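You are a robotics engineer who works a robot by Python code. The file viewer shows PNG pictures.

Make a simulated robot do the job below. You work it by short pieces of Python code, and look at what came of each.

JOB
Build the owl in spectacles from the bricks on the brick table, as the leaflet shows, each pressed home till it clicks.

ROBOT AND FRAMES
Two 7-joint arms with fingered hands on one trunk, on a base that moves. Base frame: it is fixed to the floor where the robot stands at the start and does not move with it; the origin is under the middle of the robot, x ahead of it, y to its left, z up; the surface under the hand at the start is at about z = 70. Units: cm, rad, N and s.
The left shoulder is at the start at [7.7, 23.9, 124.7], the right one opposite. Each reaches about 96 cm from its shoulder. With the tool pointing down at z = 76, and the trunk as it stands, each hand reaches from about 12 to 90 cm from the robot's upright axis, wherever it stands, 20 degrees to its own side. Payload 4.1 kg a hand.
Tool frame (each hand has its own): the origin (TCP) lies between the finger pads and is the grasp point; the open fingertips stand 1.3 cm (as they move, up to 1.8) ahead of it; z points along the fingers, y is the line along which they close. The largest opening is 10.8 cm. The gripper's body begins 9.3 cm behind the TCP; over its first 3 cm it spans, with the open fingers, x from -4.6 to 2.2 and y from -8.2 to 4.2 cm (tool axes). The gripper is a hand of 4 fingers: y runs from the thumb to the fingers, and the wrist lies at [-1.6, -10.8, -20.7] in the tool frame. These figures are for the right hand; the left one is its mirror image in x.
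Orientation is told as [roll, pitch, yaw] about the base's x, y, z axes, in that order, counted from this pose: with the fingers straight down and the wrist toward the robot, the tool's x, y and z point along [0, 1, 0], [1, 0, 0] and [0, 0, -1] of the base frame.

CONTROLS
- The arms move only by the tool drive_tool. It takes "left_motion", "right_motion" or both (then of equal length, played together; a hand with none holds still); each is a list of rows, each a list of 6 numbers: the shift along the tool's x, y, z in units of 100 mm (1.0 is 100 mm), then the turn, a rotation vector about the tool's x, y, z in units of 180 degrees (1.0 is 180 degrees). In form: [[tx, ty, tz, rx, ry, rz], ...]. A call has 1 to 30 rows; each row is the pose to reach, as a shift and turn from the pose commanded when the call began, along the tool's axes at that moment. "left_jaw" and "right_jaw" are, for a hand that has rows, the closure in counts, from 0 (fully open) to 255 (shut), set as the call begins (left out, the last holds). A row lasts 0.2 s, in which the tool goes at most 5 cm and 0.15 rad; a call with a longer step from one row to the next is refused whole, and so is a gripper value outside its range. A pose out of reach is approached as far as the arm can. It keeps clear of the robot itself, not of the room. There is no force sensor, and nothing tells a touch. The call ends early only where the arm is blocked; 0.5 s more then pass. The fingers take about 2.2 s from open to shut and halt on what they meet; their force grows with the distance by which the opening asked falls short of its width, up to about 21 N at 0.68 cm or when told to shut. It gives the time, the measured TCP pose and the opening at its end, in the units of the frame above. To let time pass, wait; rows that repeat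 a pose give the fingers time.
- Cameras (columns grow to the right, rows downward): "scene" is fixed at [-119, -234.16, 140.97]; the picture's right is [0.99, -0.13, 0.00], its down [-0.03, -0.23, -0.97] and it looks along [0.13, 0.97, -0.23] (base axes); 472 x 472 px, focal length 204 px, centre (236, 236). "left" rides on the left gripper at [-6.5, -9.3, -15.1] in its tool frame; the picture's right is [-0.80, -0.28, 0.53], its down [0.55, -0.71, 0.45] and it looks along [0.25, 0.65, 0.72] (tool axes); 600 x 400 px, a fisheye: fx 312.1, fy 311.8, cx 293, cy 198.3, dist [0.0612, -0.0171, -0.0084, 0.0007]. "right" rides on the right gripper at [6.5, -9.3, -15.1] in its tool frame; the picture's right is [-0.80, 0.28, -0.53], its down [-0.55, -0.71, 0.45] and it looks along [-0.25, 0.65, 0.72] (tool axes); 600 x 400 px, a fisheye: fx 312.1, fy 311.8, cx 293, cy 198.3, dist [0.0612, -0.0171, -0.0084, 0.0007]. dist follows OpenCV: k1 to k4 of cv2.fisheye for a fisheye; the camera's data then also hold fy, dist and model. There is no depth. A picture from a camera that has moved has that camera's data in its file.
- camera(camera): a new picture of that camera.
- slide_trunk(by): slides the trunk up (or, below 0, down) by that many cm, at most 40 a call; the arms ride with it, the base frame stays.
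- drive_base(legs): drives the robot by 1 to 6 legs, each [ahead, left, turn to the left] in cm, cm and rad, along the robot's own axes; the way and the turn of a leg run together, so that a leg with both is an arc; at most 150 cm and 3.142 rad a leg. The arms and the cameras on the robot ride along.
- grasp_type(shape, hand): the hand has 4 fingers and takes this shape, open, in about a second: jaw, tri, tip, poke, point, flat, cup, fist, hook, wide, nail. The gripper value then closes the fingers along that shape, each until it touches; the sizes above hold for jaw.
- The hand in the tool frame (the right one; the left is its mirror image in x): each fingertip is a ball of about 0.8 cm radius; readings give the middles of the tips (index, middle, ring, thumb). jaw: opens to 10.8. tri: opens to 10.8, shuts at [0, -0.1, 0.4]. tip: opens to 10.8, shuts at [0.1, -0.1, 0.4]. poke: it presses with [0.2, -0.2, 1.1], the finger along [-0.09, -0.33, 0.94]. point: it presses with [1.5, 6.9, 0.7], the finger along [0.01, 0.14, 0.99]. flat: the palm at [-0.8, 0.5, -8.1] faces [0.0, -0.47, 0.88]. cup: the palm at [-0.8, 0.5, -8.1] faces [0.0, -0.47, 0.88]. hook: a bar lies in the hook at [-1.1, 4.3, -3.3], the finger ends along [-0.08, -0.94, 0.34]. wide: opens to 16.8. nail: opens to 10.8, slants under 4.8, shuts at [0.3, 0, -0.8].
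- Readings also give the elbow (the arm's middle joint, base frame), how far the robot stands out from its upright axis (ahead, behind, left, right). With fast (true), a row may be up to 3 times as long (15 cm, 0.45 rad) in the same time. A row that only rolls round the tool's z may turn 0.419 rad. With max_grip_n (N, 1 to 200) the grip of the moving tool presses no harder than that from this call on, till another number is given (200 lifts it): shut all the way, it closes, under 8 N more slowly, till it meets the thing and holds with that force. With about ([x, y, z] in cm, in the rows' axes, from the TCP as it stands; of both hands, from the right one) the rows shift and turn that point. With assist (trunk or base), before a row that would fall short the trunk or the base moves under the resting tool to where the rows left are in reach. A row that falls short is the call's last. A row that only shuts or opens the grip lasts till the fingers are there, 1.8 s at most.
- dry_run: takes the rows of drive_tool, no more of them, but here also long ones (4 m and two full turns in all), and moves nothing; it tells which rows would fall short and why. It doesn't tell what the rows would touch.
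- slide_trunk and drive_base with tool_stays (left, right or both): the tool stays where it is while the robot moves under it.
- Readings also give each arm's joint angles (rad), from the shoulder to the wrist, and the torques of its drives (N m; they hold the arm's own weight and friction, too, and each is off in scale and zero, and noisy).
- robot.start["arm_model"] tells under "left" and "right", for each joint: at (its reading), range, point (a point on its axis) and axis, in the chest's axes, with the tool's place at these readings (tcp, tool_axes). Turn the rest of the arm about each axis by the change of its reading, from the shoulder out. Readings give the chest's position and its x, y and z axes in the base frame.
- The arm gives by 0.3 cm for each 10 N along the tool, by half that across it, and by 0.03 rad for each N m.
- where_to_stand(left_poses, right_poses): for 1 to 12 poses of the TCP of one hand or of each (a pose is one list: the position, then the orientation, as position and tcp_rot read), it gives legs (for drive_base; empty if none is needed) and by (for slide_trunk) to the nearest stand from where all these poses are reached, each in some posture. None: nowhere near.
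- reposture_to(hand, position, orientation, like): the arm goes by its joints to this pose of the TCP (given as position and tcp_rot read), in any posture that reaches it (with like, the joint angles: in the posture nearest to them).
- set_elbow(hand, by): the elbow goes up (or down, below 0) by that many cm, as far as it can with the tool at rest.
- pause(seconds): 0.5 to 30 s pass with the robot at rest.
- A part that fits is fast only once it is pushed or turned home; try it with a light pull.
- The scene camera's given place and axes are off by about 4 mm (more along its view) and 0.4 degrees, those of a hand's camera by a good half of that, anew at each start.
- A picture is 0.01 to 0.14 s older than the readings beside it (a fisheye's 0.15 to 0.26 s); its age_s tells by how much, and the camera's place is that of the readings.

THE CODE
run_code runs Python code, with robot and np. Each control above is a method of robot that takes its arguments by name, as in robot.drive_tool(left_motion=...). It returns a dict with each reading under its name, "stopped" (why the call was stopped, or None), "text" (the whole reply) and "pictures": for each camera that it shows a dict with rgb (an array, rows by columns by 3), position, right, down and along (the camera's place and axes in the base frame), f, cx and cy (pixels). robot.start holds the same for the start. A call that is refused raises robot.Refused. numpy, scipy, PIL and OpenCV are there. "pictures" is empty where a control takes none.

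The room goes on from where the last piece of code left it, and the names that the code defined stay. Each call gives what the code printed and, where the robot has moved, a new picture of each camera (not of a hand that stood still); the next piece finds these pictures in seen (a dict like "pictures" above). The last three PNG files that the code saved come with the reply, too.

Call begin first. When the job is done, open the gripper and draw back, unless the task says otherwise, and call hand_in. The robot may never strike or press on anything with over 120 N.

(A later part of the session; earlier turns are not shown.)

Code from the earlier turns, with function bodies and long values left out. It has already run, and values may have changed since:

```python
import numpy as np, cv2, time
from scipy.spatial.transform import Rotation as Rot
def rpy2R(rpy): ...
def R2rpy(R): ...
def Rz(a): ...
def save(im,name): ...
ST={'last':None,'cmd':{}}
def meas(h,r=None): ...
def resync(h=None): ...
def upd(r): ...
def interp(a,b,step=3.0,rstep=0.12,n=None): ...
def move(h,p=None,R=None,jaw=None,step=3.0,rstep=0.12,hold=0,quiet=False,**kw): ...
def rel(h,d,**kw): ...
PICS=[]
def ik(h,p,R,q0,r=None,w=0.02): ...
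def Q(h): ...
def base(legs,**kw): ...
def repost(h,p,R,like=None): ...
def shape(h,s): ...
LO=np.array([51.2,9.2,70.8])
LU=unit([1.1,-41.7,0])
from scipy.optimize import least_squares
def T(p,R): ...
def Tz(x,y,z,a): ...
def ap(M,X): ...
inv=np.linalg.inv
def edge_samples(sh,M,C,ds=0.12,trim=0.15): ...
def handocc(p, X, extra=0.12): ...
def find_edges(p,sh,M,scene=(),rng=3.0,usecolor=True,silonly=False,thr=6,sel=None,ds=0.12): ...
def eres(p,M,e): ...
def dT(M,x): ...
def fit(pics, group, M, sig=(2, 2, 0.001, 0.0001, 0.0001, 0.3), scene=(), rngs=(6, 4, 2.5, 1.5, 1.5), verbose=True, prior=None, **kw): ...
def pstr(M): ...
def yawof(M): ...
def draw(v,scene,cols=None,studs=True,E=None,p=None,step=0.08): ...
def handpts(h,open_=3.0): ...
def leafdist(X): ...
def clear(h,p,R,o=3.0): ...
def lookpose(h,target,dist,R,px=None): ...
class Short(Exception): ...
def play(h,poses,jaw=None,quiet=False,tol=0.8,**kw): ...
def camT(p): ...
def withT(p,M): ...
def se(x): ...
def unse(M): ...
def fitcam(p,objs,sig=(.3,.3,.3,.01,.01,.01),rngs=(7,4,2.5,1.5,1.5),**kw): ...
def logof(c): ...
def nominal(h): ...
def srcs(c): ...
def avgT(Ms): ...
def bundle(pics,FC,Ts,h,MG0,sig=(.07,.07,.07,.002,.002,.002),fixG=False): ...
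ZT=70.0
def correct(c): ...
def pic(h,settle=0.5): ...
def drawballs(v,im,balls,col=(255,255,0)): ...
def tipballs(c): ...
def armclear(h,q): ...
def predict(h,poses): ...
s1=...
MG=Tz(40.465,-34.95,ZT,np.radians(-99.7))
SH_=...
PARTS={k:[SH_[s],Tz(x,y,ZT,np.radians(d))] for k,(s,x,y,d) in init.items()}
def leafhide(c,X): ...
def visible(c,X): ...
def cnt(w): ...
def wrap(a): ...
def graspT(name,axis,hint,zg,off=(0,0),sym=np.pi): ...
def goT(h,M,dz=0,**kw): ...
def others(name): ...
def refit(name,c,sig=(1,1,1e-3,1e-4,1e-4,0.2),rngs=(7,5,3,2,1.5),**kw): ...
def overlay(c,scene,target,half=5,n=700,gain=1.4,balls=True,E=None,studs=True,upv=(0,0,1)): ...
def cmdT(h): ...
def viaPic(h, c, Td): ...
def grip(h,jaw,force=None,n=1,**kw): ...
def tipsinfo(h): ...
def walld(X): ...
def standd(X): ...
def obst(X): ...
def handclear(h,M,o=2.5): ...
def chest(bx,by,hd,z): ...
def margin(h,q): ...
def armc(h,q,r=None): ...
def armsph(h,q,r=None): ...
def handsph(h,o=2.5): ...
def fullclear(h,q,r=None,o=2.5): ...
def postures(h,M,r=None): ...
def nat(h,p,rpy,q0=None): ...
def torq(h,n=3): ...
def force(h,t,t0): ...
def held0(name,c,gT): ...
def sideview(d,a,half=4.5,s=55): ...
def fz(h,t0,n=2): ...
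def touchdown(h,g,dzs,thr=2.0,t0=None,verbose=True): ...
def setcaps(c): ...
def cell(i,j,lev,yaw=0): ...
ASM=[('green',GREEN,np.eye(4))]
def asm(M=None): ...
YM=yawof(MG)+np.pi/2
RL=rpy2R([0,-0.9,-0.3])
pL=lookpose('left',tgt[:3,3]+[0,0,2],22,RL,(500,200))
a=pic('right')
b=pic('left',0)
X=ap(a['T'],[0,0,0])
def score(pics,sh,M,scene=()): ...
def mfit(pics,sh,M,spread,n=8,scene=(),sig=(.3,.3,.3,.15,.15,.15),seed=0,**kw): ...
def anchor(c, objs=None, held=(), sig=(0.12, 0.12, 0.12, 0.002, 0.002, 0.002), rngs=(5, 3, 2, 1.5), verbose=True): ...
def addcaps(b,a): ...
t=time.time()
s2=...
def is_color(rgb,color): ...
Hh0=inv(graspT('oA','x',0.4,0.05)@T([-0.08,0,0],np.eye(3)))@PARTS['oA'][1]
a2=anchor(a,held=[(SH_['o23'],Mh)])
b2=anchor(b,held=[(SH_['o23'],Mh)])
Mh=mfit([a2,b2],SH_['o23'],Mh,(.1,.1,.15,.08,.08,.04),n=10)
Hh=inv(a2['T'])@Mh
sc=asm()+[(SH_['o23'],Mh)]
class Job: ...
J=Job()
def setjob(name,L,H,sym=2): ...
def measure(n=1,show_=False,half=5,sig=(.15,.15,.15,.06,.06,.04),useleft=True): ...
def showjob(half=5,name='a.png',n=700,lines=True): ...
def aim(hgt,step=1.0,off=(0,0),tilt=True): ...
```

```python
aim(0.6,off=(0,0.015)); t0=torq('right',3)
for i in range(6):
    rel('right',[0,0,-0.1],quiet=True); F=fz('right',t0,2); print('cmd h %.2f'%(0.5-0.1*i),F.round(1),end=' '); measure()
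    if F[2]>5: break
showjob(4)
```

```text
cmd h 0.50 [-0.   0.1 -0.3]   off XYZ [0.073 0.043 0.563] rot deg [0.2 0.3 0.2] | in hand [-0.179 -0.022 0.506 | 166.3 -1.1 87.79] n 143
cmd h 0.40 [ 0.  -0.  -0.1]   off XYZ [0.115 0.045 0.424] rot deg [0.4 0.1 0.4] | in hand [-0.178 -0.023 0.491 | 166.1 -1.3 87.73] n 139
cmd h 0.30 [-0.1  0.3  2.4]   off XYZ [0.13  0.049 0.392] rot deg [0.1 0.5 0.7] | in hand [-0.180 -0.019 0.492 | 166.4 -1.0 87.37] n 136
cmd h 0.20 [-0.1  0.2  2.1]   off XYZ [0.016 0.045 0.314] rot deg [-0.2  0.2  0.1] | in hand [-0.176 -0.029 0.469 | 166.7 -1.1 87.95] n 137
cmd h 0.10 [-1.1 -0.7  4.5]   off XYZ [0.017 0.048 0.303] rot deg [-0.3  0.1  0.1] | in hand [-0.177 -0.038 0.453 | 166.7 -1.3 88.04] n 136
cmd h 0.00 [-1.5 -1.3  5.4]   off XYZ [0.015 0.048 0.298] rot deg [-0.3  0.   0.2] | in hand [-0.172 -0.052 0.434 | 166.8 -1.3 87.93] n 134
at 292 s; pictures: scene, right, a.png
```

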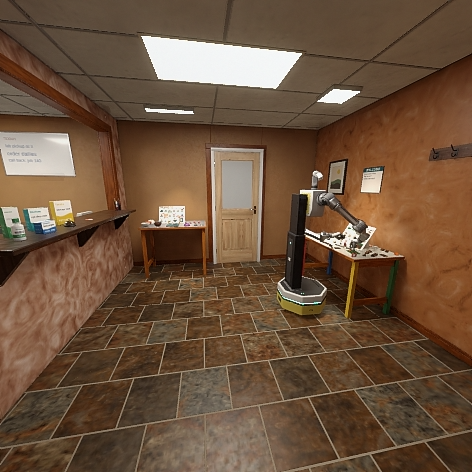

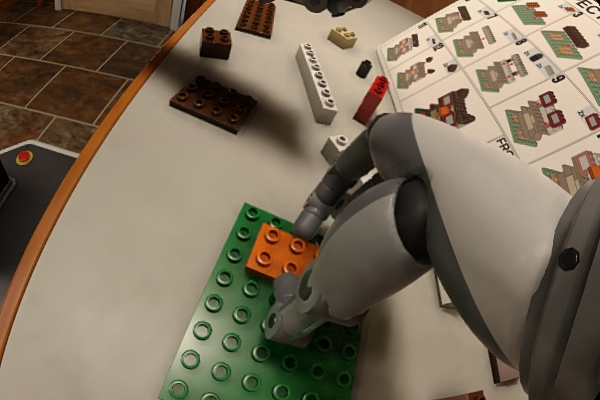

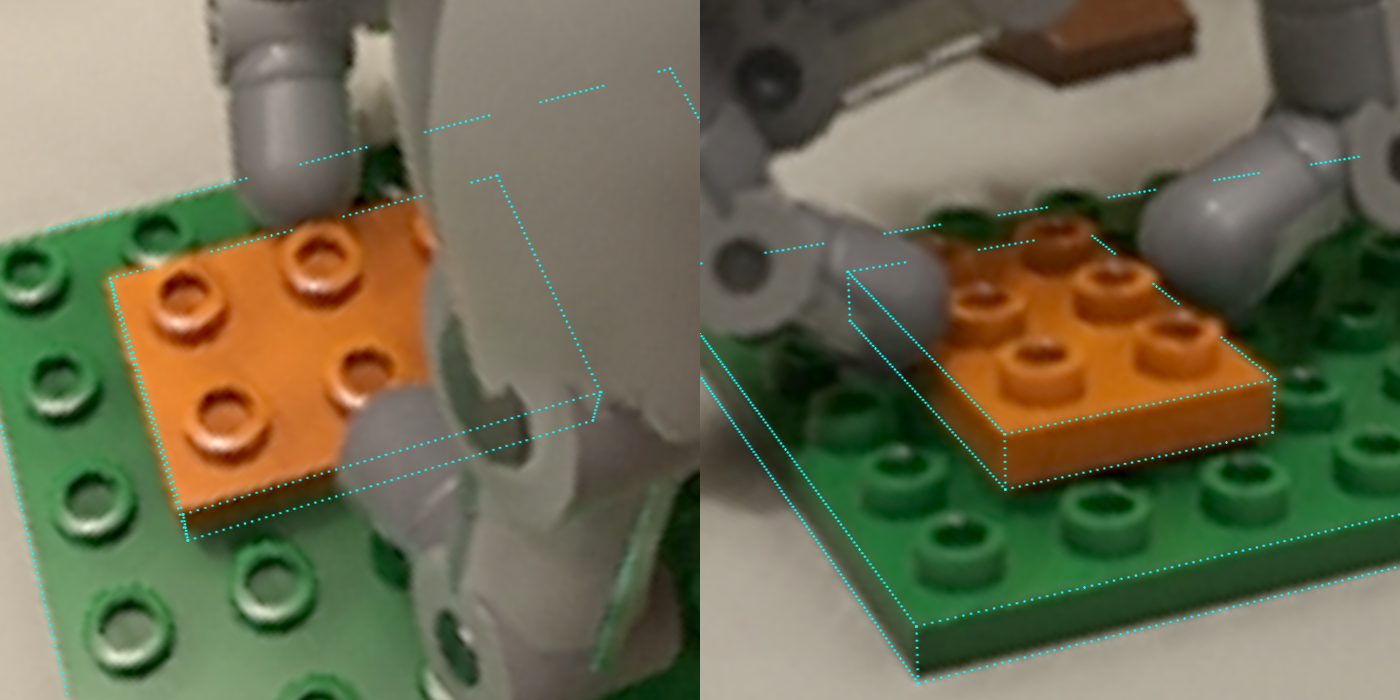

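```python
rel('right',[0,0,0.2],quiet=True)
grip('right',cnt(3.6),n=3); tipsinfo('right')
rel('right',[0,0,3.5],step=1,quiet=True)
def look(sh=None,L=None,M=None,show_=True,half=4,sig=(.15,.15,.25,.05,.05,.04),n=1,lines=True,useleft=True):
    sh=sh or J.sh; L=J.L if L is None else L; M=J.Mh if M is None else M
    a=pic('right'); P=[anchor(a,held=[(sh,M)],verbose=False)]
    if useleft: P.append(anchor(addcaps(pic('left',0),a),held=[(sh,M)],verbose=False))
    M=mfit(P,sh,M,(.05,.05,.15,.03,.03,.02),n=n,scene=asm(),sig=sig) if n>1 else fit(P,sh,M,scene=asm(),sig=sig,rngs=(5,3,2,1.5,1.5),verbose=False)
    J.Mh=M; J.P=P; Em=MG[:3,:3].T@(M[:3,3]-(MG@L)[:3,3]); rv=np.degrees(MG[:3,:3].T@Rot.from_matrix(M[:3,:3]@(MG@L)[:3,:3].T).as_rotvec()); J.err=Em; J.rot=rv
    print('  part off XYZ',Em.round(3),'rot deg',rv.round(1),'n',[len(e['X']) for _,_,e in fit.E])
    if show_: showjob(half,lines=lines)
look(show_=False)
shape('right','poke'); upd(robot.pause(seconds=1)); tipsinfo('right')
top=ap(MG@J.L,[0,0,0.64+0.3+0.45])
Rp=rpy2R([0,0,YM+np.pi/2]); move('right',top+[0,0,2]-Rp@[0.2,-0.2,1.1],Rp,step=1.5); tipsinfo('right')
look(half=5,lines=False)
```

```text
w 3.5 [[0.21, 2.5, -0.67], [-0.94, -0.39, -5.16], [-2.68, -0.8, -5.96], [-0.19, -2.65, -0.84]]
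  part off XYZ [0.03  0.047 0.309] rot deg [-0.3 -0.9 -0.4] n [53, 134]
w 0.03 [[0.14, 0.14, 0.45], [-1.02, -0.37, -5.0], [-2.69, -0.77, -5.9], [0.62, -0.32, -4.43]]
{"right joints allow a turn about the tool's z of": [2.269, -4.014]}
right t=300 p [ 40.52 -31.6   75.29] rpy [0.002, -0.003, 1.399] err [ 0.07 -0.1   0.16] [ 0.003  0.001 -0.002] w 0.03
w 0.03 [[0.14, 0.14, 0.45], [-1.02, -0.37, -5.0], [-2.69, -0.77, -5.9], [0.62, -0.32, -4.43]]
  part off XYZ [0.034 0.148 0.282] rot deg [-0.  -0.7 -0. ] n [45, 139]
at 301 s; pictures: scene, right, a.png
```

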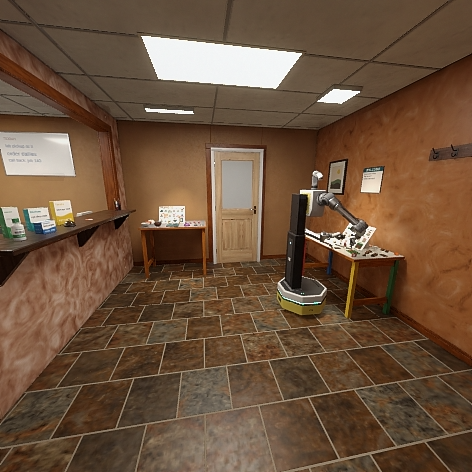

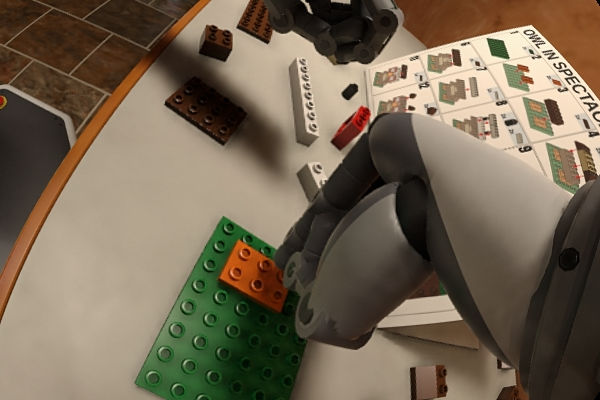

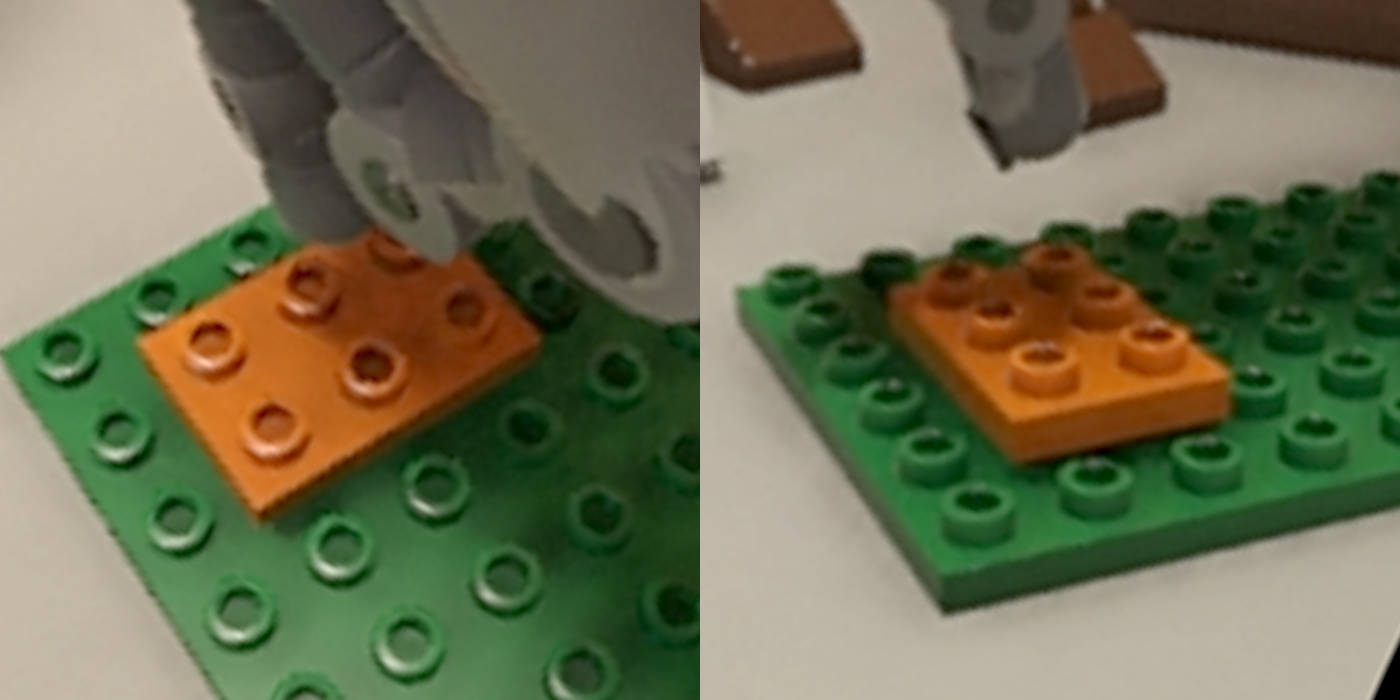

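```python
tipc=np.array([0.14,0.14,0.45])
a=J.P[0]
Td=T(top+[0,0,0.4+0.8]-Rp@tipc,Rp); goT('right',viaPic('right',a,Td),step=0.6,quiet=True); t0=torq('right',3)
for i in range(14):
    rel('right',[0,0,-0.2],quiet=True); F=fz('right',t0,1); print('z %.2f'%meas('right')[0][2],F.round(1),ST['last']['right_fingertips'][0],end=' ')
    if F[2]>3: look(show_=False,useleft=True)
    else: print()
    if F[2]>32 or J.err[2]<0.06: break
showjob(4,lines=False)
```

```text
z 73.37 [-0.  -0.1  0.2] [0.14, 0.14, 0.45] 
z 73.07 [-0.3 -0.6  0.6] [0.14, 0.14, 0.45] 
z 72.96 [-0.3 -0.4  1.5] [0.14, 0.07, 0.29] 
z 72.81 [-1.5 -0.3  4.9] [0.32, 0.02, 0.35]   part off XYZ [0.023 0.179 0.338] rot deg [ 1.8 -0.5  0.2] n [39, 106]
z 72.82 [-2.2 -0.9  8.1] [0.29, -0.15, 0.28]   part off XYZ [-0.086  0.145  0.613] rot deg [8.  0.1 0.8] n [69, 87]
z 72.64 [-3.5 -2.2 11.3] [0.21, 0.07, 0.32]   part off XYZ [0.025 0.13  0.729] rot deg [12.3 -3.3  0.9] n [67, 78]
z 72.51 [-2.5  2.1 12.8] [0.35, -0.28, 0.28]   part off XYZ [0.295 0.325 0.113] rot deg [ 3.1 -1.9 -3.8] n [69, 55]
z 72.26 [-4.1 -0.2 12.4] [0.43, -0.87, -0.13]   part off XYZ [0.311 0.374 0.15 ] rot deg [ 4.9 -2.8 -5.7] n [59, 33]
z 72.14 [-4.6 -0.1 17. ] [0.43, -0.9, -0.07]   part off XYZ [0.334 0.349 0.194] rot deg [ 6.4 -2.6 -6.3] n [69, 30]
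z 72.11 [-6.  -0.8 19.1] [0.45, -0.89, -0.22]   part off XYZ [0.586 0.266 0.286] rot deg [ 5.9 -2.7 -5.1] n [71, 40]
z 72.09 [-6.8 -0.9 22.9] [0.39, -1.03, -0.18]   part off XYZ [0.546 0.236 0.3  ] rot deg [ 5.4 -3.4 -5.2] n [79, 41]
right t=320 p [ 40.3  -31.49  71.91] rpy [0.002, -0.004, 1.402] err [0. 0. 0.] [0. 0. 0.] w 0.03
Traceback (most recent call last):
  File "code52", line 6, in <module>
    rel('right',[0,0,-0.2],quiet=True); F=fz('right',t0,1); print('z %.2f'%meas('right')[0][2],F.round(1),ST['last']['right_fingertips'][0],end=' ')
    ~~~^^^^^^^^^^^^^^^^^^^^^^^^^^^^^^^
  File "code19", line 11, in play
    resync(h); show(h); raise Short(str(r['stopped'])+' e=%.2f %.3f '%(e,ea)+str(extra))
                        ^^^^^^^^^^^^^^^^^^^^^^^^^^^^^^^^^^^^^^^^^^^^^^^^^^^^^^^^^^^^^^^^
Short: None e=0.85 0.007 {"right joints allow a turn about the tool's z of": [2.094, -4.014]}
at 320 s; pictures: scene, right
```

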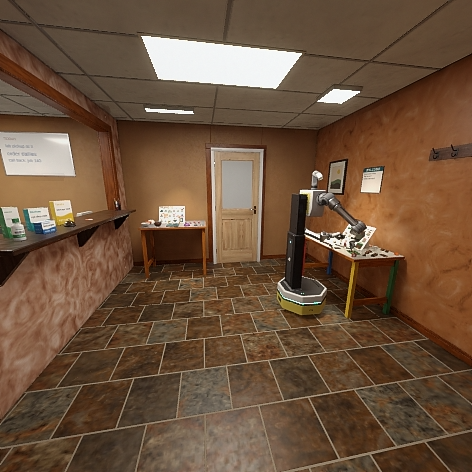

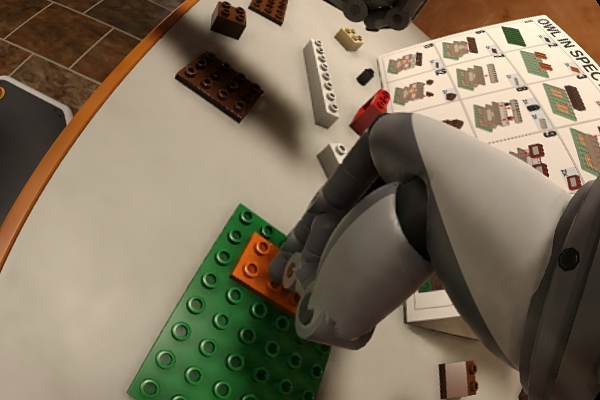

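```python
rel('right',[0,0,1.5],step=0.5,quiet=True,tol=2); rel('right',[0,0,3.5],step=1,quiet=True,tol=2); upd(robot.pause(seconds=0.5)); resync('right')
def relocate(extra=(),rngs=(14,10,6,4,2.5,1.5,1.5),useleft=True):
    global MG
    a=pic('right'); P=[a]+([addcaps(pic('left',0),a)] if useleft else [])
    Mn=fit(P,[(s,L) for n,s,L in ASM],MG,sig=(1,1,1e-3,1e-4,1e-4,0.1),rngs=rngs,scene=list(extra),verbose=False)
    print('model moved',(Mn[:3,3]-MG[:3,3]).round(2),np.degrees(wrap(yawof(Mn)-yawof(MG))).round(2),pstr(Mn)); MG=Mn; return P
P=relocate()
J.Mh=MG@T([0,0,0.15],np.eye(3))@J.L
look(n=6,half=5)
```

```text
model moved [-0.14  0.17 -0.  ] -3.53 [40.324 -34.776 70.000 | 0.0 -0.0 -103.23]
fit [40.429 -31.339 70.752 | -0.9 6.2 76.27] n 142 med 0.13 sd [0.01  0.009 0.016 0.012 0.008 0.005]
  part off XYZ [-0.17   0.115  0.112] rot deg [ 0.8 -6.2 -0.5] n [95, 47]
at 324 s; pictures: scene, right, a.png
```

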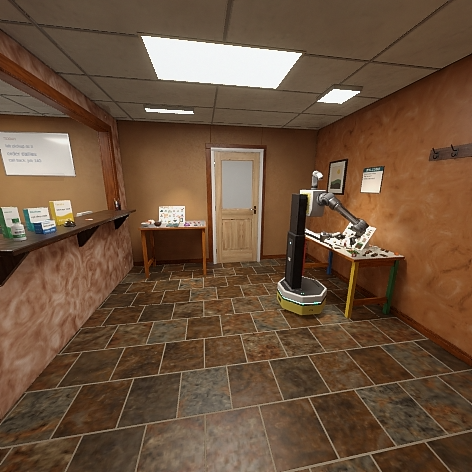

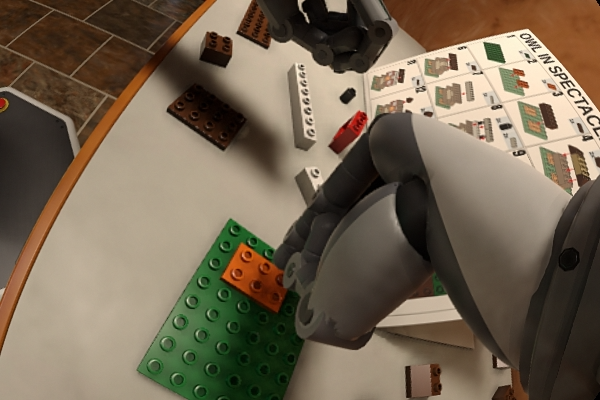

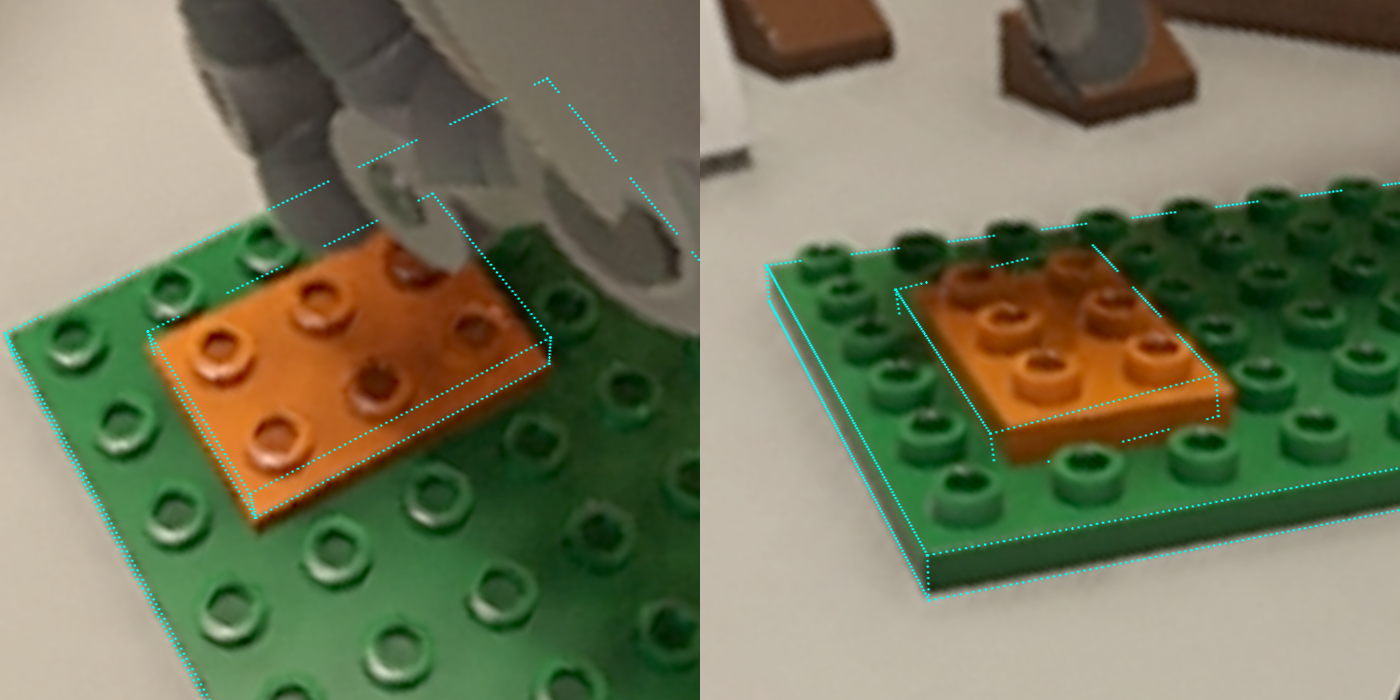

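```python
def seat(sh=None,L=None,P=None,half=4,show_=True,name='a.png',n=700):
    sh=sh or J.sh; L=J.L if L is None else L
    if P is None:
        a=pic('right'); Ms=MG@L; P=[anchor(a,held=[(sh,Ms)],verbose=False),anchor(addcaps(pic('left',0),a),held=[(sh,Ms)],verbose=False)]
    hs=np.arange(-0.15,0.5,0.05); sc=asm() if not any(np.allclose(L,l) for _,_,l in ASM) else [(s,MG@l) for _,s,l in ASM if not np.allclose(L,l)]
    for p in P:
        s=[score([p],sh,MG@T([0,0,h],np.eye(3))@L,sc) for h in hs]; print('  seat',p['hand'],'best h %.2f'%hs[np.argmax(s)],np.round(s).astype(int))
    J.P=P
    if show_:
        M=MG@L; save(np.hstack([overlay(p,sc+[(sh,M)],M[:3,3]+[0,0,0.5],half,n,balls=False,studs=False) for p in P]),name)
seat(P=J.P)
print(pstr(MG)); print([ (p['hand'],np.round(p['position']-PICS[p['id']]['position'],2)) for p in J.P])
```

```text
seat right best h -0.10 [20 26 23 13  4  2  1  1  1  2  5  7  8]
  seat left best h 0.00 [ 4 16 46 79 47 15 11 13 10  7  5  7  8]
[40.324 -34.776 70.000 | 0.0 -0.0 -103.23]
[('right', array([-0.03, -0.05,  0.08])), ('left', array([-0.01,  0.  ,  0.08]))]
at 324 s; pictures: a.png
```

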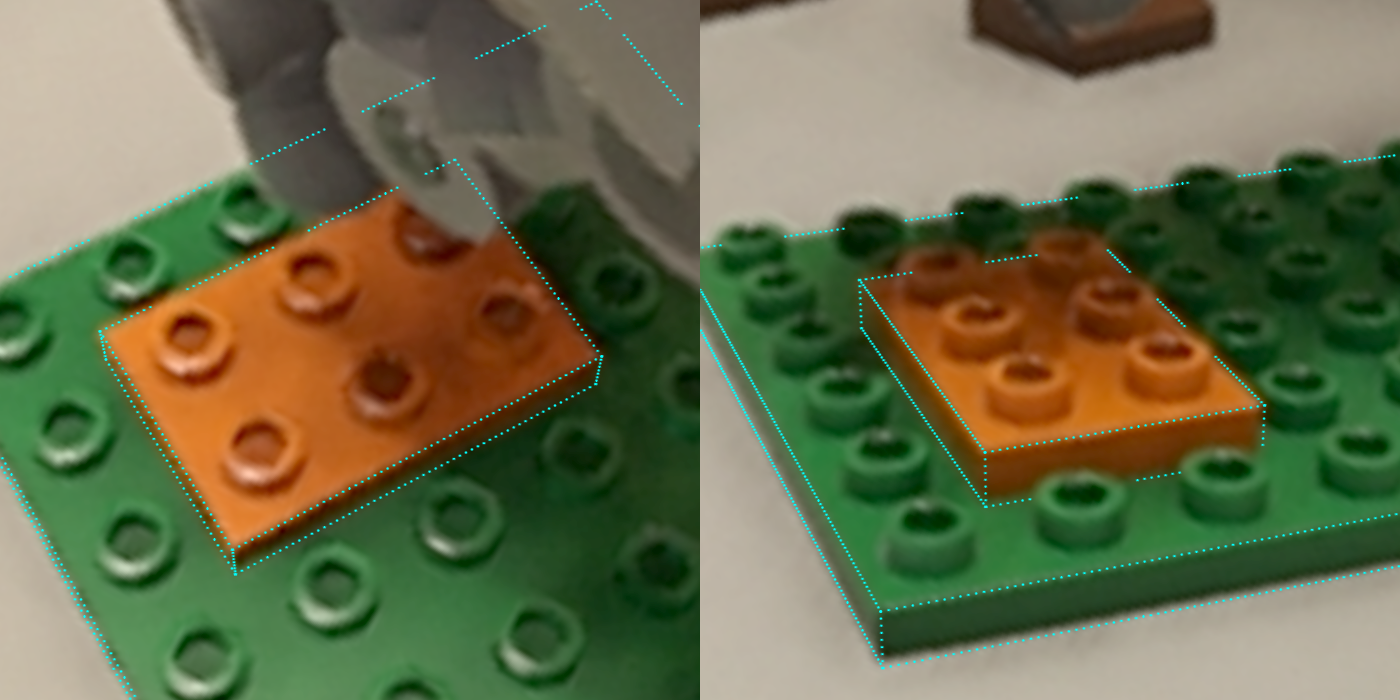

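```python
ASM.append(('oA',J.sh,J.L)); del PARTS['oA']
def standd(X):
    d=X-LO; u=d@LU; a=np.array([71.6,70.0]); b=np.array([61.5,88.0]); P=np.c_[X[:,0]+0.026*(X[:,1]+23),X[:,2]]
    t=np.clip((P-a)@(b-a)/((b-a)@(b-a)),0,1); dd=np.linalg.norm(P-a-t[:,None]*(b-a),axis=1)
    return np.hypot(dd,np.maximum(0,np.maximum(9-u,u-33)))
rel('right',[0,-5,8],quiet=True)
move('left',pL+[-4,4,10],RL,quiet=True); move('left',[32,5,92],[0,-0.5,-0.2],quiet=True); nat('left',[26,22,86],[0,0,0],[-0.4,0.98,-0.18,2.27,0.4,-0.96,0.67])
for B in [(12,-14,0.5,130),(14,-13,0.7,130)]:
  for k,gk in [('wB',graspT('wB','y',0.7,1.7)),('wB+20',graspT('wB','y',0.7,1.7)@T([0,0,0],Rz(-0.35))),('oB',graspT('oB','x',1.5,0.1))]:
    print(k,B,R2rpy(gk[:3,:3]).round(2))
    for o in postures('right',gk,chest(*B))[1:5]: print('   ',*o)
```

```text
nat [-0.53  0.94 -0.17  2.36  0.3  -0.97  0.68] 0.0
None [-0.543  0.937 -0.155  2.365  0.311 -0.953  0.675] [-17.75, 33.61, 109.15]
left t=331 p [25.97 21.96 86.01] rpy [-0.002, 0.0, -0.001] err [0. 0. 0.] [0. 0. 0.] w 0.0
wB (12, -14, 0.5, 130) [0.   0.   0.69]
    [ 0.25  1.02 -1.01  1.61  0.23 -0.47  1.  ] 0.91 [-2.9  2.4  2.3 84.9] [ 53. -54. 109.]
    [ 0.54  1.13 -1.5   1.52 -0.21 -0.34  1.73] 0.99 [ 1.3  2.4  2.3 84.3] [ 59. -52. 115.]
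    [ 0.68  1.14 -1.72  1.47 -0.44 -0.31  2.09] 0.85 [ 1.7  2.4  2.3 84.8] [ 61. -50. 118.]
    [ 1.25  0.92 -2.35  1.62  2.81  0.54 -0.66] 0.05 [ 0.3  2.4  2.3 87.7] [ 69. -36. 126.]
wB+20 (12, -14, 0.5, 130) [0.   0.   1.04]
    [ 0.5   1.13 -1.39  1.52  0.32 -0.13  0.88] 0.99 [ 1.   4.6  2.3 85.2] [ 58. -52. 115.]
    [ 0.55  1.13 -1.48  1.41 -0.2  -0.01  1.45] 1.08 [ 3.6  4.6  2.3 84.3] [ 59. -52. 115.]
    [ 0.55  1.13 -1.48  1.39 -0.3   0.01  1.54] 1.09 [ 3.6  4.6  2.3 84.3] [ 59. -51. 115.]
    [ 0.33  1.07 -1.05  1.6   0.77 -0.33  0.29] 0.91 [-2.1  4.6  2.3 87.3] [ 55. -53. 111.]
oB (12, -14, 0.5, 130) [0.   0.   1.43]
    [ 0.41  0.87 -0.88  1.46  1.35 -0.61 -0.64] 1.06 [-2.6  4.9  2.9 86.1] [ 57. -47. 107.]
    [ 0.74  0.97 -1.67  1.2  -0.2   0.27  1.27] 0.89 [ 2.7  4.9  2.9 82.9] [ 63. -44. 114.]
    [ 0.75  0.97 -1.7   1.21 -0.14  0.26  1.23] 0.87 [ 2.5  4.9  2.9 82.9] [ 63. -44. 115.]
    [ 1.04  0.94 -2.1   1.46  1.37  0.16 -0.03] 0.47 [ 0.4  4.9  2.9 86.5] [ 67. -39. 121.]
wB (14, -13, 0.7, 130) [0.   0.   0.69]
    [-0.15  1.1  -0.71  1.7   0.06 -0.43  1.15] 0.82 [-2.   2.4  2.3 84.6] [ 55. -53. 111.]
    [ 0.11  1.28 -1.16  1.61 -0.44 -0.34  1.92] 0.91 [ 1.6  2.4  2.3 84.5] [ 61. -51. 117.]
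    [ 0.5   1.35 -1.7   1.55 -0.82 -0.39  2.54] 0.46 [ 1.5  2.4  2.3 86.1] [ 66. -46. 121.]
    [ 0.99  1.25 -2.14  1.77  2.76  0.6  -0.77] 0.11 [ 0.8  2.4  2.3 87.7] [ 72. -37. 126.]
wB+20 (14, -13, 0.7, 130) [0.   0.   1.04]
    [-0.01  1.24 -0.95  1.62  0.15 -0.12  0.96] 0.89 [ 1.4  4.6  2.3 85. ] [ 59. -52. 115.]
    [ 0.03  1.25 -1.01  1.53 -0.29 -0.03  1.42] 0.99 [ 3.6  4.6  2.3 84.3] [ 60. -52. 116.]
    [ 0.04  1.25 -1.    1.51 -0.38 -0.01  1.52] 1.0 [ 3.6  4.6  2.3 84.3] [ 60. -52. 116.]
    [ 0.94  1.29 -2.1   1.74  2.35  0.41 -0.72] 0.47 [ 1.5  4.6  2.3 87.7] [ 71. -39. 126.]
oB (14, -13, 0.7, 130) [0.   0.   1.43]
    [ 0.42  1.2  -1.44  1.45  0.09  0.13  0.93] 1.06 [ 1.8  4.9  2.9 83.5] [ 66. -44. 116.]
    [ 0.37  1.19 -1.35  1.39 -0.19  0.18  1.17] 1.12 [ 2.9  4.9  2.9 83. ] [ 65. -45. 115.]
    [ 0.37  1.19 -1.36  1.4  -0.18  0.18  1.16] 1.12 [ 2.9  4.9  2.9 83. ] [ 65. -45. 115.]
    [ 0.43  1.22 -1.34  1.64  1.19 -0.1  -0.16] 0.88 [ 0.2  4.9  2.9 86.4] [ 66. -44. 117.]
at 331 s; pictures: scene, right, left
```

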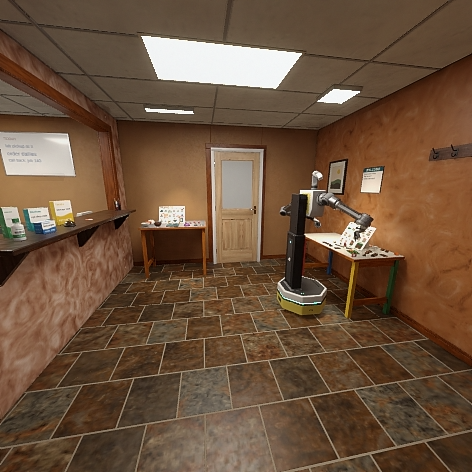

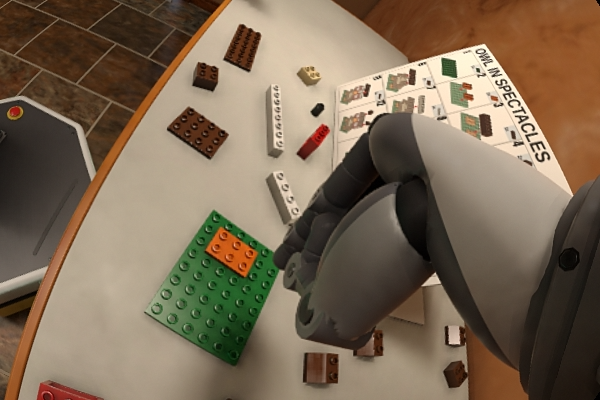

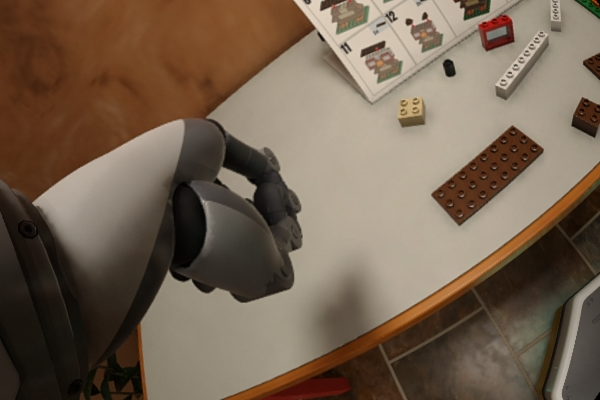

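```python
move('right',[45,-58,92],[0,0,1.04],quiet=True)
base([[22,6,0]])
base([[0,0,0.5]],tool_stays='right')
print(ST['last']['chest position'],Q('right'))
shape('right','tri'); grip('right',cnt(4.6),force=200)
Rw=rpy2R([0,0,1.04])
qg,e=ik('right',graspT('wB','y',0.7,1.7)[:3,3],Rw,np.array([0.55,1.13,-1.48,1.39,-0.3,0.01,1.54])); print(qg.round(2),np.round(fullclear('right',qg),1))
q=qg.copy()
for p in ([78,-26,75],[77,-32,77],[76,-38,78],[74,-44,80]):
    q,e=ik('right',np.array(p,float),Rw,q); print(p,q.round(2),round(e,2),np.round(fullclear('right',q),1))
```

```text
None [12.03, -13.81, 0.001] [47.71, 27.82, 86.09] [67.05, -51.88, 92.28]
None [12.1, -14.3, 0.358] [31.23, 37.71, 85.96] [66.79, -52.12, 92.28]
[11.99, -13.97, 129.22] [-0.056  1.888 -0.653  1.967  2.545 -0.326 -1.239]
[ 0.8   0.98 -1.71  1.3  -0.27  0.04  1.59] [ 3.6  4.6  2.3 84.3]
[78, -26, 75] [ 0.81  1.11 -1.71  1.41 -0.29  0.06  1.59] 0.0 [ 1.5  7.4  2.8 87.6]
[77, -32, 77] [ 0.72  1.24 -1.62  1.47 -0.3   0.12  1.53] 0.0 [ 3.  10.1  4.  89.6]
[76, -38, 78] [ 0.59  1.33 -1.49  1.48 -0.27  0.21  1.44] 0.0 [ 8.7 13.7  5.1 90.6]
[74, -44, 80] [ 0.44  1.45 -1.36  1.52 -0.22  0.28  1.33] 0.0 [12.5 18.   7.3 92.7]
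at 341 s; pictures: scene, right, left
```

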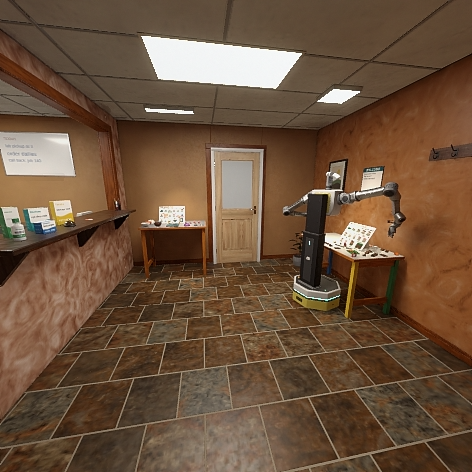

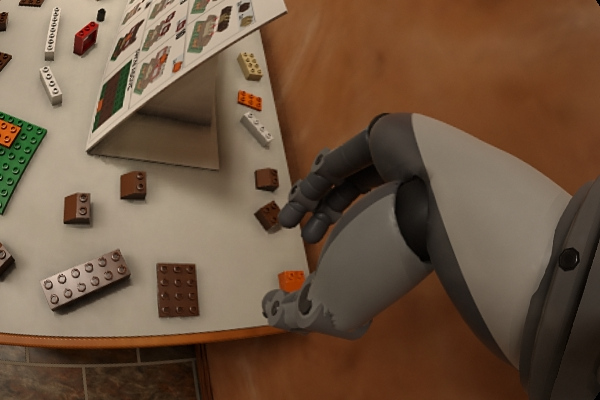

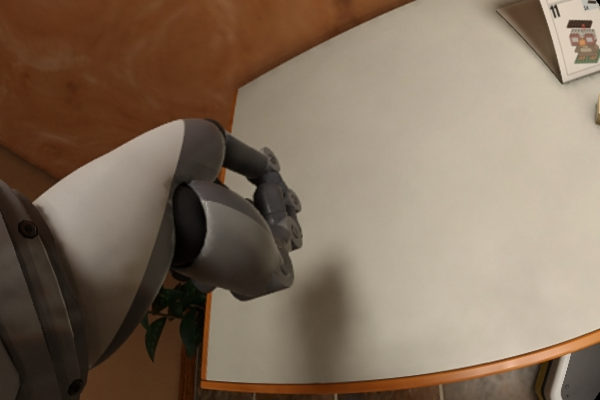

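```python
def gmove(h,p,R=None,step=2.5,rstep=0.1,lim=1.0,verbose=True,**kw):
    R=ST['cmd'][h][1] if R is None else (rpy2R(R) if np.ndim(R)==1 else R)
    for pp,RR in interp(ST['cmd'][h],(np.array(p,float),R),step,rstep):
        q,e=ik(h,pp,RR,Q(h)); c=fullclear(h,q)
        if min(c[:3])<lim or e>0.5: raise Short('predicted clearance %s at %s q %s'%(np.round(c,1),pp.round(1),q.round(2)))
        move(h,pp,RR,quiet=True,**kw)
        c=fullclear(h,Q(h))
        if min(c[:3])<lim-0.3: raise Short('actual clearance %s q %s'%(np.round(c,1),Q(h)))
    if verbose: print(h,meas(h)[0],Q(h),np.round(c,1))
Rt=rpy2R([0,0,1.25])
q=qg.copy()
for p in ([78,-26,74.5],[77,-32,75],[76,-38,76],[72,-46,80],[66,-52,84],[62,-55,86]):
    q,e=ik('right',np.array(p,float),Rt,q); print(p,q.round(2),round(e,2),np.round(fullclear('right',q),1))
move('right',[62,-55,86],Rt,quiet=True); print(Q('right'))
repost('right',[62,-55,86],Rt,like=q)
gmove('right',[72,-46,80]); gmove('right',[76,-38,76])
a=pic('right'); refit('wB',a); refit('oB',a); refit('s4',a)
```

```text
[78, -26, 74.5] [ 0.81  1.08 -1.68  1.31 -0.32  0.26  1.45] 0.0 [ 2.9  7.5  3.  87.1]
[77, -32, 75] [ 0.71  1.18 -1.6   1.33 -0.3   0.32  1.36] 0.0 [ 5.7  8.6  4.2 87.7]
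[76, -38, 76] [ 0.61  1.27 -1.52  1.34 -0.26  0.4   1.26] 0.0 [11.  12.3  5.3 88.8]
[72, -46, 80] [ 0.46  1.47 -1.42  1.47 -0.2   0.46  1.13] 0.0 [12.4 18.4  9.5 93. ]
[66, -52, 84] [ 0.24  1.67 -1.3   1.66 -0.02  0.47  0.91] 0.0 [14.5 23.1 15.7 97.5]
[62, -55, 86] [ 0.1   1.78 -1.26  1.77  0.18  0.49  0.69] 0.0 [ 16.7  25.7  19.7 100.1]
[-0.18   1.768 -0.627  1.827  2.672 -0.482 -1.67 ]
None [-0.087  1.782 -0.73   1.834  2.704 -0.475 -1.693] [41.12, -68.87, 134.67]
right t=346 p [ 62.11 -54.97  85.93] rpy [-0.004, -0.003, 1.249] err [0. 0. 0.] [0. 0. 0.] w 4.48
right [ 71.87 -46.12  79.98] [ 0.333  1.477 -0.991  1.717  2.119 -0.457 -1.136] [12.1 18.3 10.  96.1]
right [ 75.92 -38.03  75.93] [ 0.51   1.283 -1.143  1.634  1.848 -0.412 -0.86 ] [ 7.9 12.1  5.7 92.2]
fit [78.337 -22.480 70.000 | -0.0 -0.0 -49.78] n 191 med 0.11 sd [0.01  0.012 0.001 0.    0.    0.005]
fit [78.035 -15.137 70.000 | 0.0 0.0 82.62] n 101 med 0.16 sd [0.013 0.021 0.001 0.    0.    0.012]
fit [79.171 -32.289 70.000 | 0.0 0.0 177.89] n 96 med 0.25 sd [0.013 0.011 0.001 0.    0.    0.009]
at 353 s; pictures: scene, right
```

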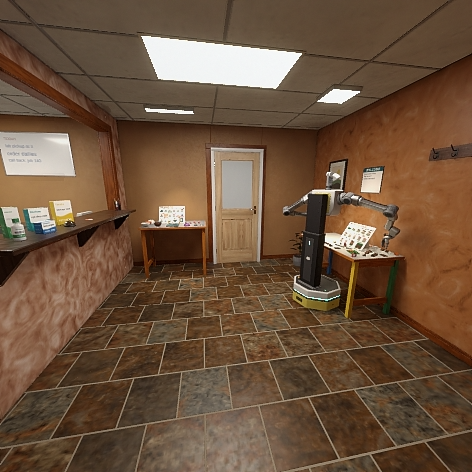

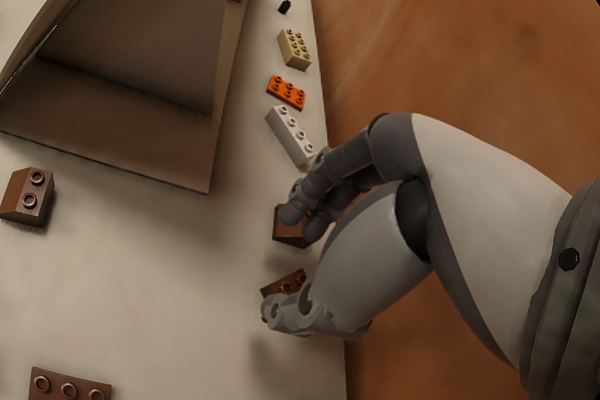

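```python
print(ST['last']['right_elbow'])
r=upd(robot.set_elbow(hand='right',by=3)); print(Q('right'),r['right_elbow'],np.round(fullclear('right',Q('right')),1),meas('right')[0]-ST['cmd']['right'][0])
q=Q('right')
for p,y in (([77,-32,74.5],1.25),([78.3,-26,74.3],1.25),([78.3,-22.5,74.3],1.1),([78.3,-22.5,71.7],1.04),([78.3,-20,74],1.4),([78,-15,73],1.44),([78,-15,70.1],1.44)):
    q,e=ik('right',np.array(p,float),rpy2R([0,0,y]),q); print(p,q.round(2),round(e,2),np.round(fullclear('right',q),1))
```

```text
[51.42, -62.1, 119.57]
[ 0.716  1.309 -1.429  1.614  2.114 -0.305 -1.028] [54.21, -60.46, 122.49] [ 8.3 12.2  5.6 92.2] [-0.09 -0.03 -0.11]
[77, -32, 74.5] [ 0.87  1.19 -1.63  1.58  2.05 -0.2  -0.87] 0.0 [ 3.5  8.5  4.2 90.4]
[78.3, -26, 74.3] [ 1.07  1.06 -1.88  1.55  2.1  -0.08 -0.76] 0.0 [ 2.2  7.7  2.7 90.3]
[78.3, -22.5, 74.3] [ 1.28  0.91 -2.19  1.56  2.44  0.16 -0.77] 0.0 [ 1.6  5.7  2.5 90.3]
[78.3, -22.5, 71.7] [ 1.24  0.86 -2.2   1.5   2.47  0.21 -0.75] 0.0 [ 1.   4.5  2.4 87.7]
[78.3, -20, 74] [ 1.12  0.93 -1.86  1.44  2.33 -0.19 -1.04] 0.0 [ 4.5  6.1  2.8 89.9]
[78, -15, 73] [ 1.15  0.82 -1.9   1.38  2.33 -0.18 -1.01] 0.0 [ 4.4  5.6  3.1 88.9]
[78, -15, 70.1] [ 1.07  0.78 -1.82  1.29  2.31 -0.22 -1.05] 0.0 [ 3.4  4.7  3.1 86. ]
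at 354 s; pictures: scene
```

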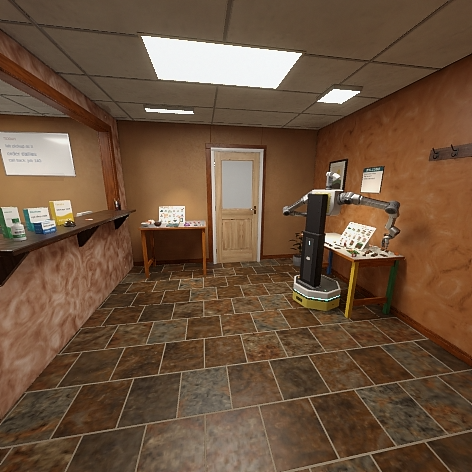

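```python
r=upd(robot.set_elbow(hand='right',by=2)); print(Q('right'),r['right_elbow'])
Rt=rpy2R([0,0,1.3]); c0=PARTS['wB'][1][:3,3]
gmove('right',[77,-32,74.6],Rt,lim=1.5); gmove('right',[c0[0],c0[1],74.4],Rt,lim=1.5)
a=pic('right'); refit('wB',a); c0=PARTS['wB'][1][:3,3]
g=viaPic('right',a,T(c0+[0,0,1.7],Rt))
gmove('right',g[:3,3],g[:3,:3],step=1.4,lim=1.5)
grip('right',255,force=5,n=4); tipsinfo('right'); grip('right',255,force=15,n=2); tipsinfo('right')
gmove('right',g[:3,3]+[0,0,3.2],step=1.1,lim=1.5); tipsinfo('right')
```

```text
[ 0.82   1.302 -1.567  1.583  2.323 -0.276 -1.19 ] [55.84, -59.26, 124.0]
right [ 76.99 -31.94  74.42] [ 0.946  1.183 -1.702  1.548  2.313 -0.232 -1.133] [ 4.9  8.2  4.6 90.6]
right [ 78.12 -22.73  74.39] [ 1.161  0.99  -1.958  1.534  2.293 -0.073 -0.911] [ 3.1  6.1  3.2 90.5]
fit [78.436 -22.432 70.000 | 0.0 -0.0 -49.83] n 120 med 0.16 sd [0.008 0.009 0.001 0.    0.    0.005]
right [ 78.48 -22.45  71.67] [ 1.068  0.955 -1.864  1.447  2.25  -0.117 -0.925] [ 2.8  5.4  2.7 87.8]
w 1.11 [[0.86, 1.61, 0.42], [-0.82, 1.32, 0.55], [-2.7, -0.63, -6.55], [-0.03, -1.32, 0.29]]
w 1.17 [[0.99, 1.44, 0.41], [-0.85, 1.36, 0.41], [-2.7, -0.55, -7.03], [-0.06, -1.21, 0.29]]
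right [ 78.5  -22.49  74.87] [ 1.169  0.995 -1.958  1.539  2.262 -0.077 -0.874] [ 3.2  6.6  2.8 91. ]
w 1.12 [[0.99, 1.44, 0.41], [-0.85, 1.36, 0.41], [-2.63, -0.48, -7.14], [-0.06, -1.21, 0.29]]
at 367 s; pictures: scene, right
```

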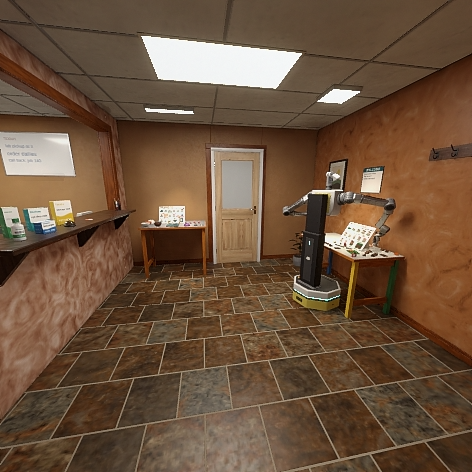

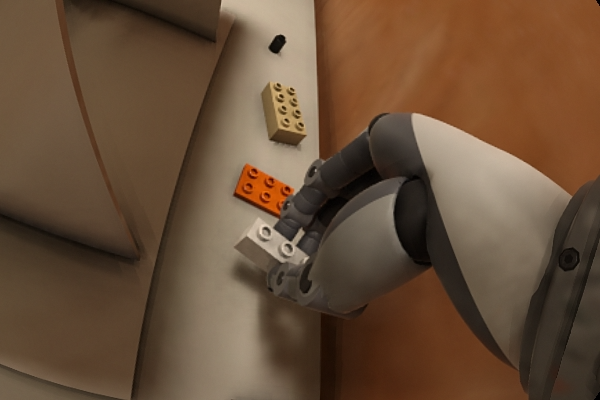

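```python
gmove('right',[77,-32,75],lim=1.5); gmove('right',[70,-42,75],[0,0,1.1],lim=1.5)
gmove('right',[70,-42,71.68],step=1.0); grip('right',cnt(3.0),n=3); gmove('right',[70,-42,75.5],step=2)
a=pic('right'); PARTS['wB'][1]=Tz(70,-42,ZT,1.1-np.pi/2); refit('wB',a)
shape('right','nail'); grip('right',cnt(4.0),force=200,n=2)
g=graspT('oB','x',1.5,0.0)@T([-0.1,0,0],np.eye(3))
gmove('right',[76,-36,74],g[:3,:3],lim=1.5); gmove('right',[78,-26,73.6],lim=1.5); gmove('right',g[:3,3]+[0,0,3],lim=1.5)
a=pic('right'); refit('oB',a); refit('t24',a)
save(overlay(a,[PARTS['oB']],PARTS['oB'][1][:3,3]+[0,0,1],5,600),'a.png')
```

```text
right [ 76.76 -31.94  75.09] [ 0.953  1.197 -1.703  1.574  2.267 -0.23  -1.082] [ 4.7  8.4  4.5 91.1]
right [ 69.75 -42.03  75.07] [ 0.787  1.419 -1.695  1.78   2.251 -0.04  -1.044] [ 9.8 13.5 11.8 91.1]
right [ 69.75 -42.01  71.73] [ 0.665  1.353 -1.576  1.695  2.208 -0.065 -1.051] [10.  13.2 11.7 87.9]
right [ 69.84 -42.03  75.59] [ 0.805  1.428 -1.714  1.794  2.217 -0.033 -1.004] [ 9.7 13.6 11.7 91.7]
fit [70.025 -41.994 70.000 | -0.0 -0.0 -32.33] n 139 med 0.18 sd [0.008 0.009 0.001 0.    0.    0.005]
right [ 75.85 -36.01  73.9 ] [ 0.754  1.218 -1.433  1.48   2.281 -0.466 -1.332] [ 8.2  9.3  6.  89.9]
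right [ 77.88 -26.1   73.52] [ 0.93   1.061 -1.613  1.468  2.166 -0.346 -1.08 ] [ 4.3  6.3  3.7 89.6]
right [ 77.83 -15.3   72.86] [ 1.126  0.855 -1.868  1.445  2.1   -0.168 -0.805] [ 3.   5.3  3.5 89.2]
fit [78.127 -14.956 70.000 | 0.0 0.0 82.40] n 104 med 0.13 sd [0.006 0.009 0.001 0.    0.    0.006]
fit [78.460 -5.448 70.000 | 0.0 -0.0 -73.86] n 159 med 0.21 sd [0.007 0.016 0.001 0.    0.    0.003]
at 393 s; pictures: scene, right, a.png
```

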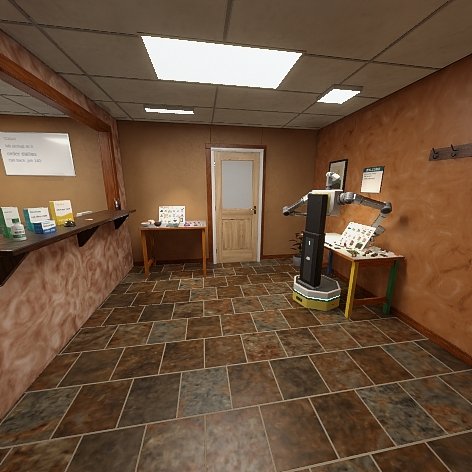

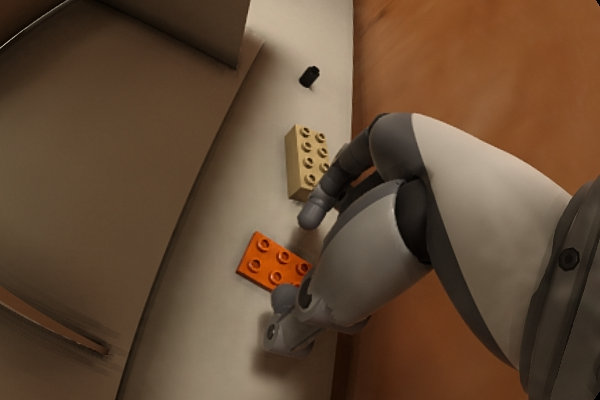

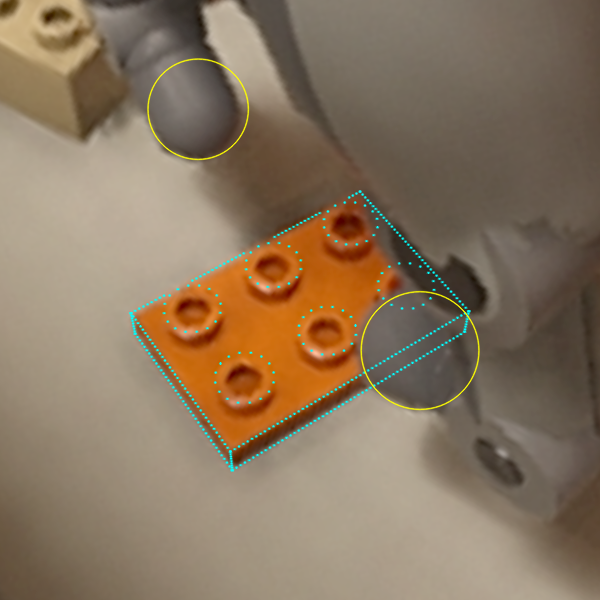

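```python
SH=0.4
grip('right',cnt(3.7),n=2)
g=viaPic('right',a,graspT('oB','x',1.5,0.0)@T([-0.1,-0.05,0],np.eye(3))); Hh0=inv(graspT('oB','x',1.5,0.05)@T([-0.1,-0.05,0],np.eye(3)))@PARTS['oB'][1]
gmove('right',g[:3,3]+[0,0,0.7],g[:3,:3],step=1.2,lim=1.5)
dz,t0=touchdown('right',g,[0.3,0.15,0.05,-0.05,-0.15,-0.25])
grip('right',255,force=5,n=3); tipsinfo('right'); print(fz('right',t0).round(1))
rel('right',[0,0,1.8],step=0.6,quiet=True); tipsinfo('right')
gmove('right',g[:3,3]+[0,0,3.8],step=1,lim=1.5)
d=pic('right'); tipsinfo('right'); save(overlay(d,[],ap(d['T'],[0,0,-0.5]),4.5,500,balls=False),'a.png')
if ST['last']['right_width']>2:
    gmove('right',[78,-26,73.9],lim=1.5); gmove('right',[76,-36,75],lim=1.5); gmove('right',[68,-46,80],lim=1.5); tipsinfo('right')
```

```text
right [ 78.32 -15.04  70.78] [ 1.051  0.819 -1.778  1.36   2.079 -0.222 -0.853] [ 2.8  5.2  3.  87.1]
dz 0.30 z 70.37 [ 0.2  0.5 -0.4]
dz 0.15 z 70.27 [ 0.1  0.5 -0.7]
dz 0.05 z 70.10 [ 0.2  0.4 -0.4]
dz -0.05 z 70.06 [0.8 0.8 2.1]
w 2.66 [[0.24, 2.16, -0.85], [-0.99, -0.44, -6.07], [-2.73, -0.72, -6.82], [-0.05, -2.12, -0.92]]
[-0.3  0.2  2.8]
w 2.45 [[0.22, 2.02, -0.79], [-1.05, -0.3, -6.13], [-2.7, -0.51, -6.92], [-0.03, -2.05, -0.98]]
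right [ 78.26 -14.93  73.88] [ 1.155  0.853 -1.888  1.452  2.119 -0.166 -0.808] [ 3.5  6.   3.1 90. ]
w 2.45 [[0.22, 2.02, -0.79], [-1.05, -0.3, -6.13], [-2.7, -0.51, -6.92], [-0.03, -2.05, -0.98]]
right [ 77.83 -26.16  73.86] [ 0.932  1.07  -1.614  1.487  2.14  -0.34  -1.059] [ 4.2  6.4  3.8 89.9]
right [ 75.91 -36.02  74.85] [ 0.749  1.236 -1.414  1.508  2.239 -0.473 -1.293] [ 8.3  9.8  6.  91. ]
right [ 67.99 -46.01  80.1 ] [ 0.572  1.539 -1.323  1.747  2.407 -0.473 -1.508] [ 9.5 16.8 14.3 96.2]
w 0.36 [[0.34, 0.95, -0.78], [-1.03, -0.31, -6.08], [-2.67, -0.68, -6.68], [0.22, -0.74, -0.91]]
at 418 s; pictures: scene, right, a.png
```

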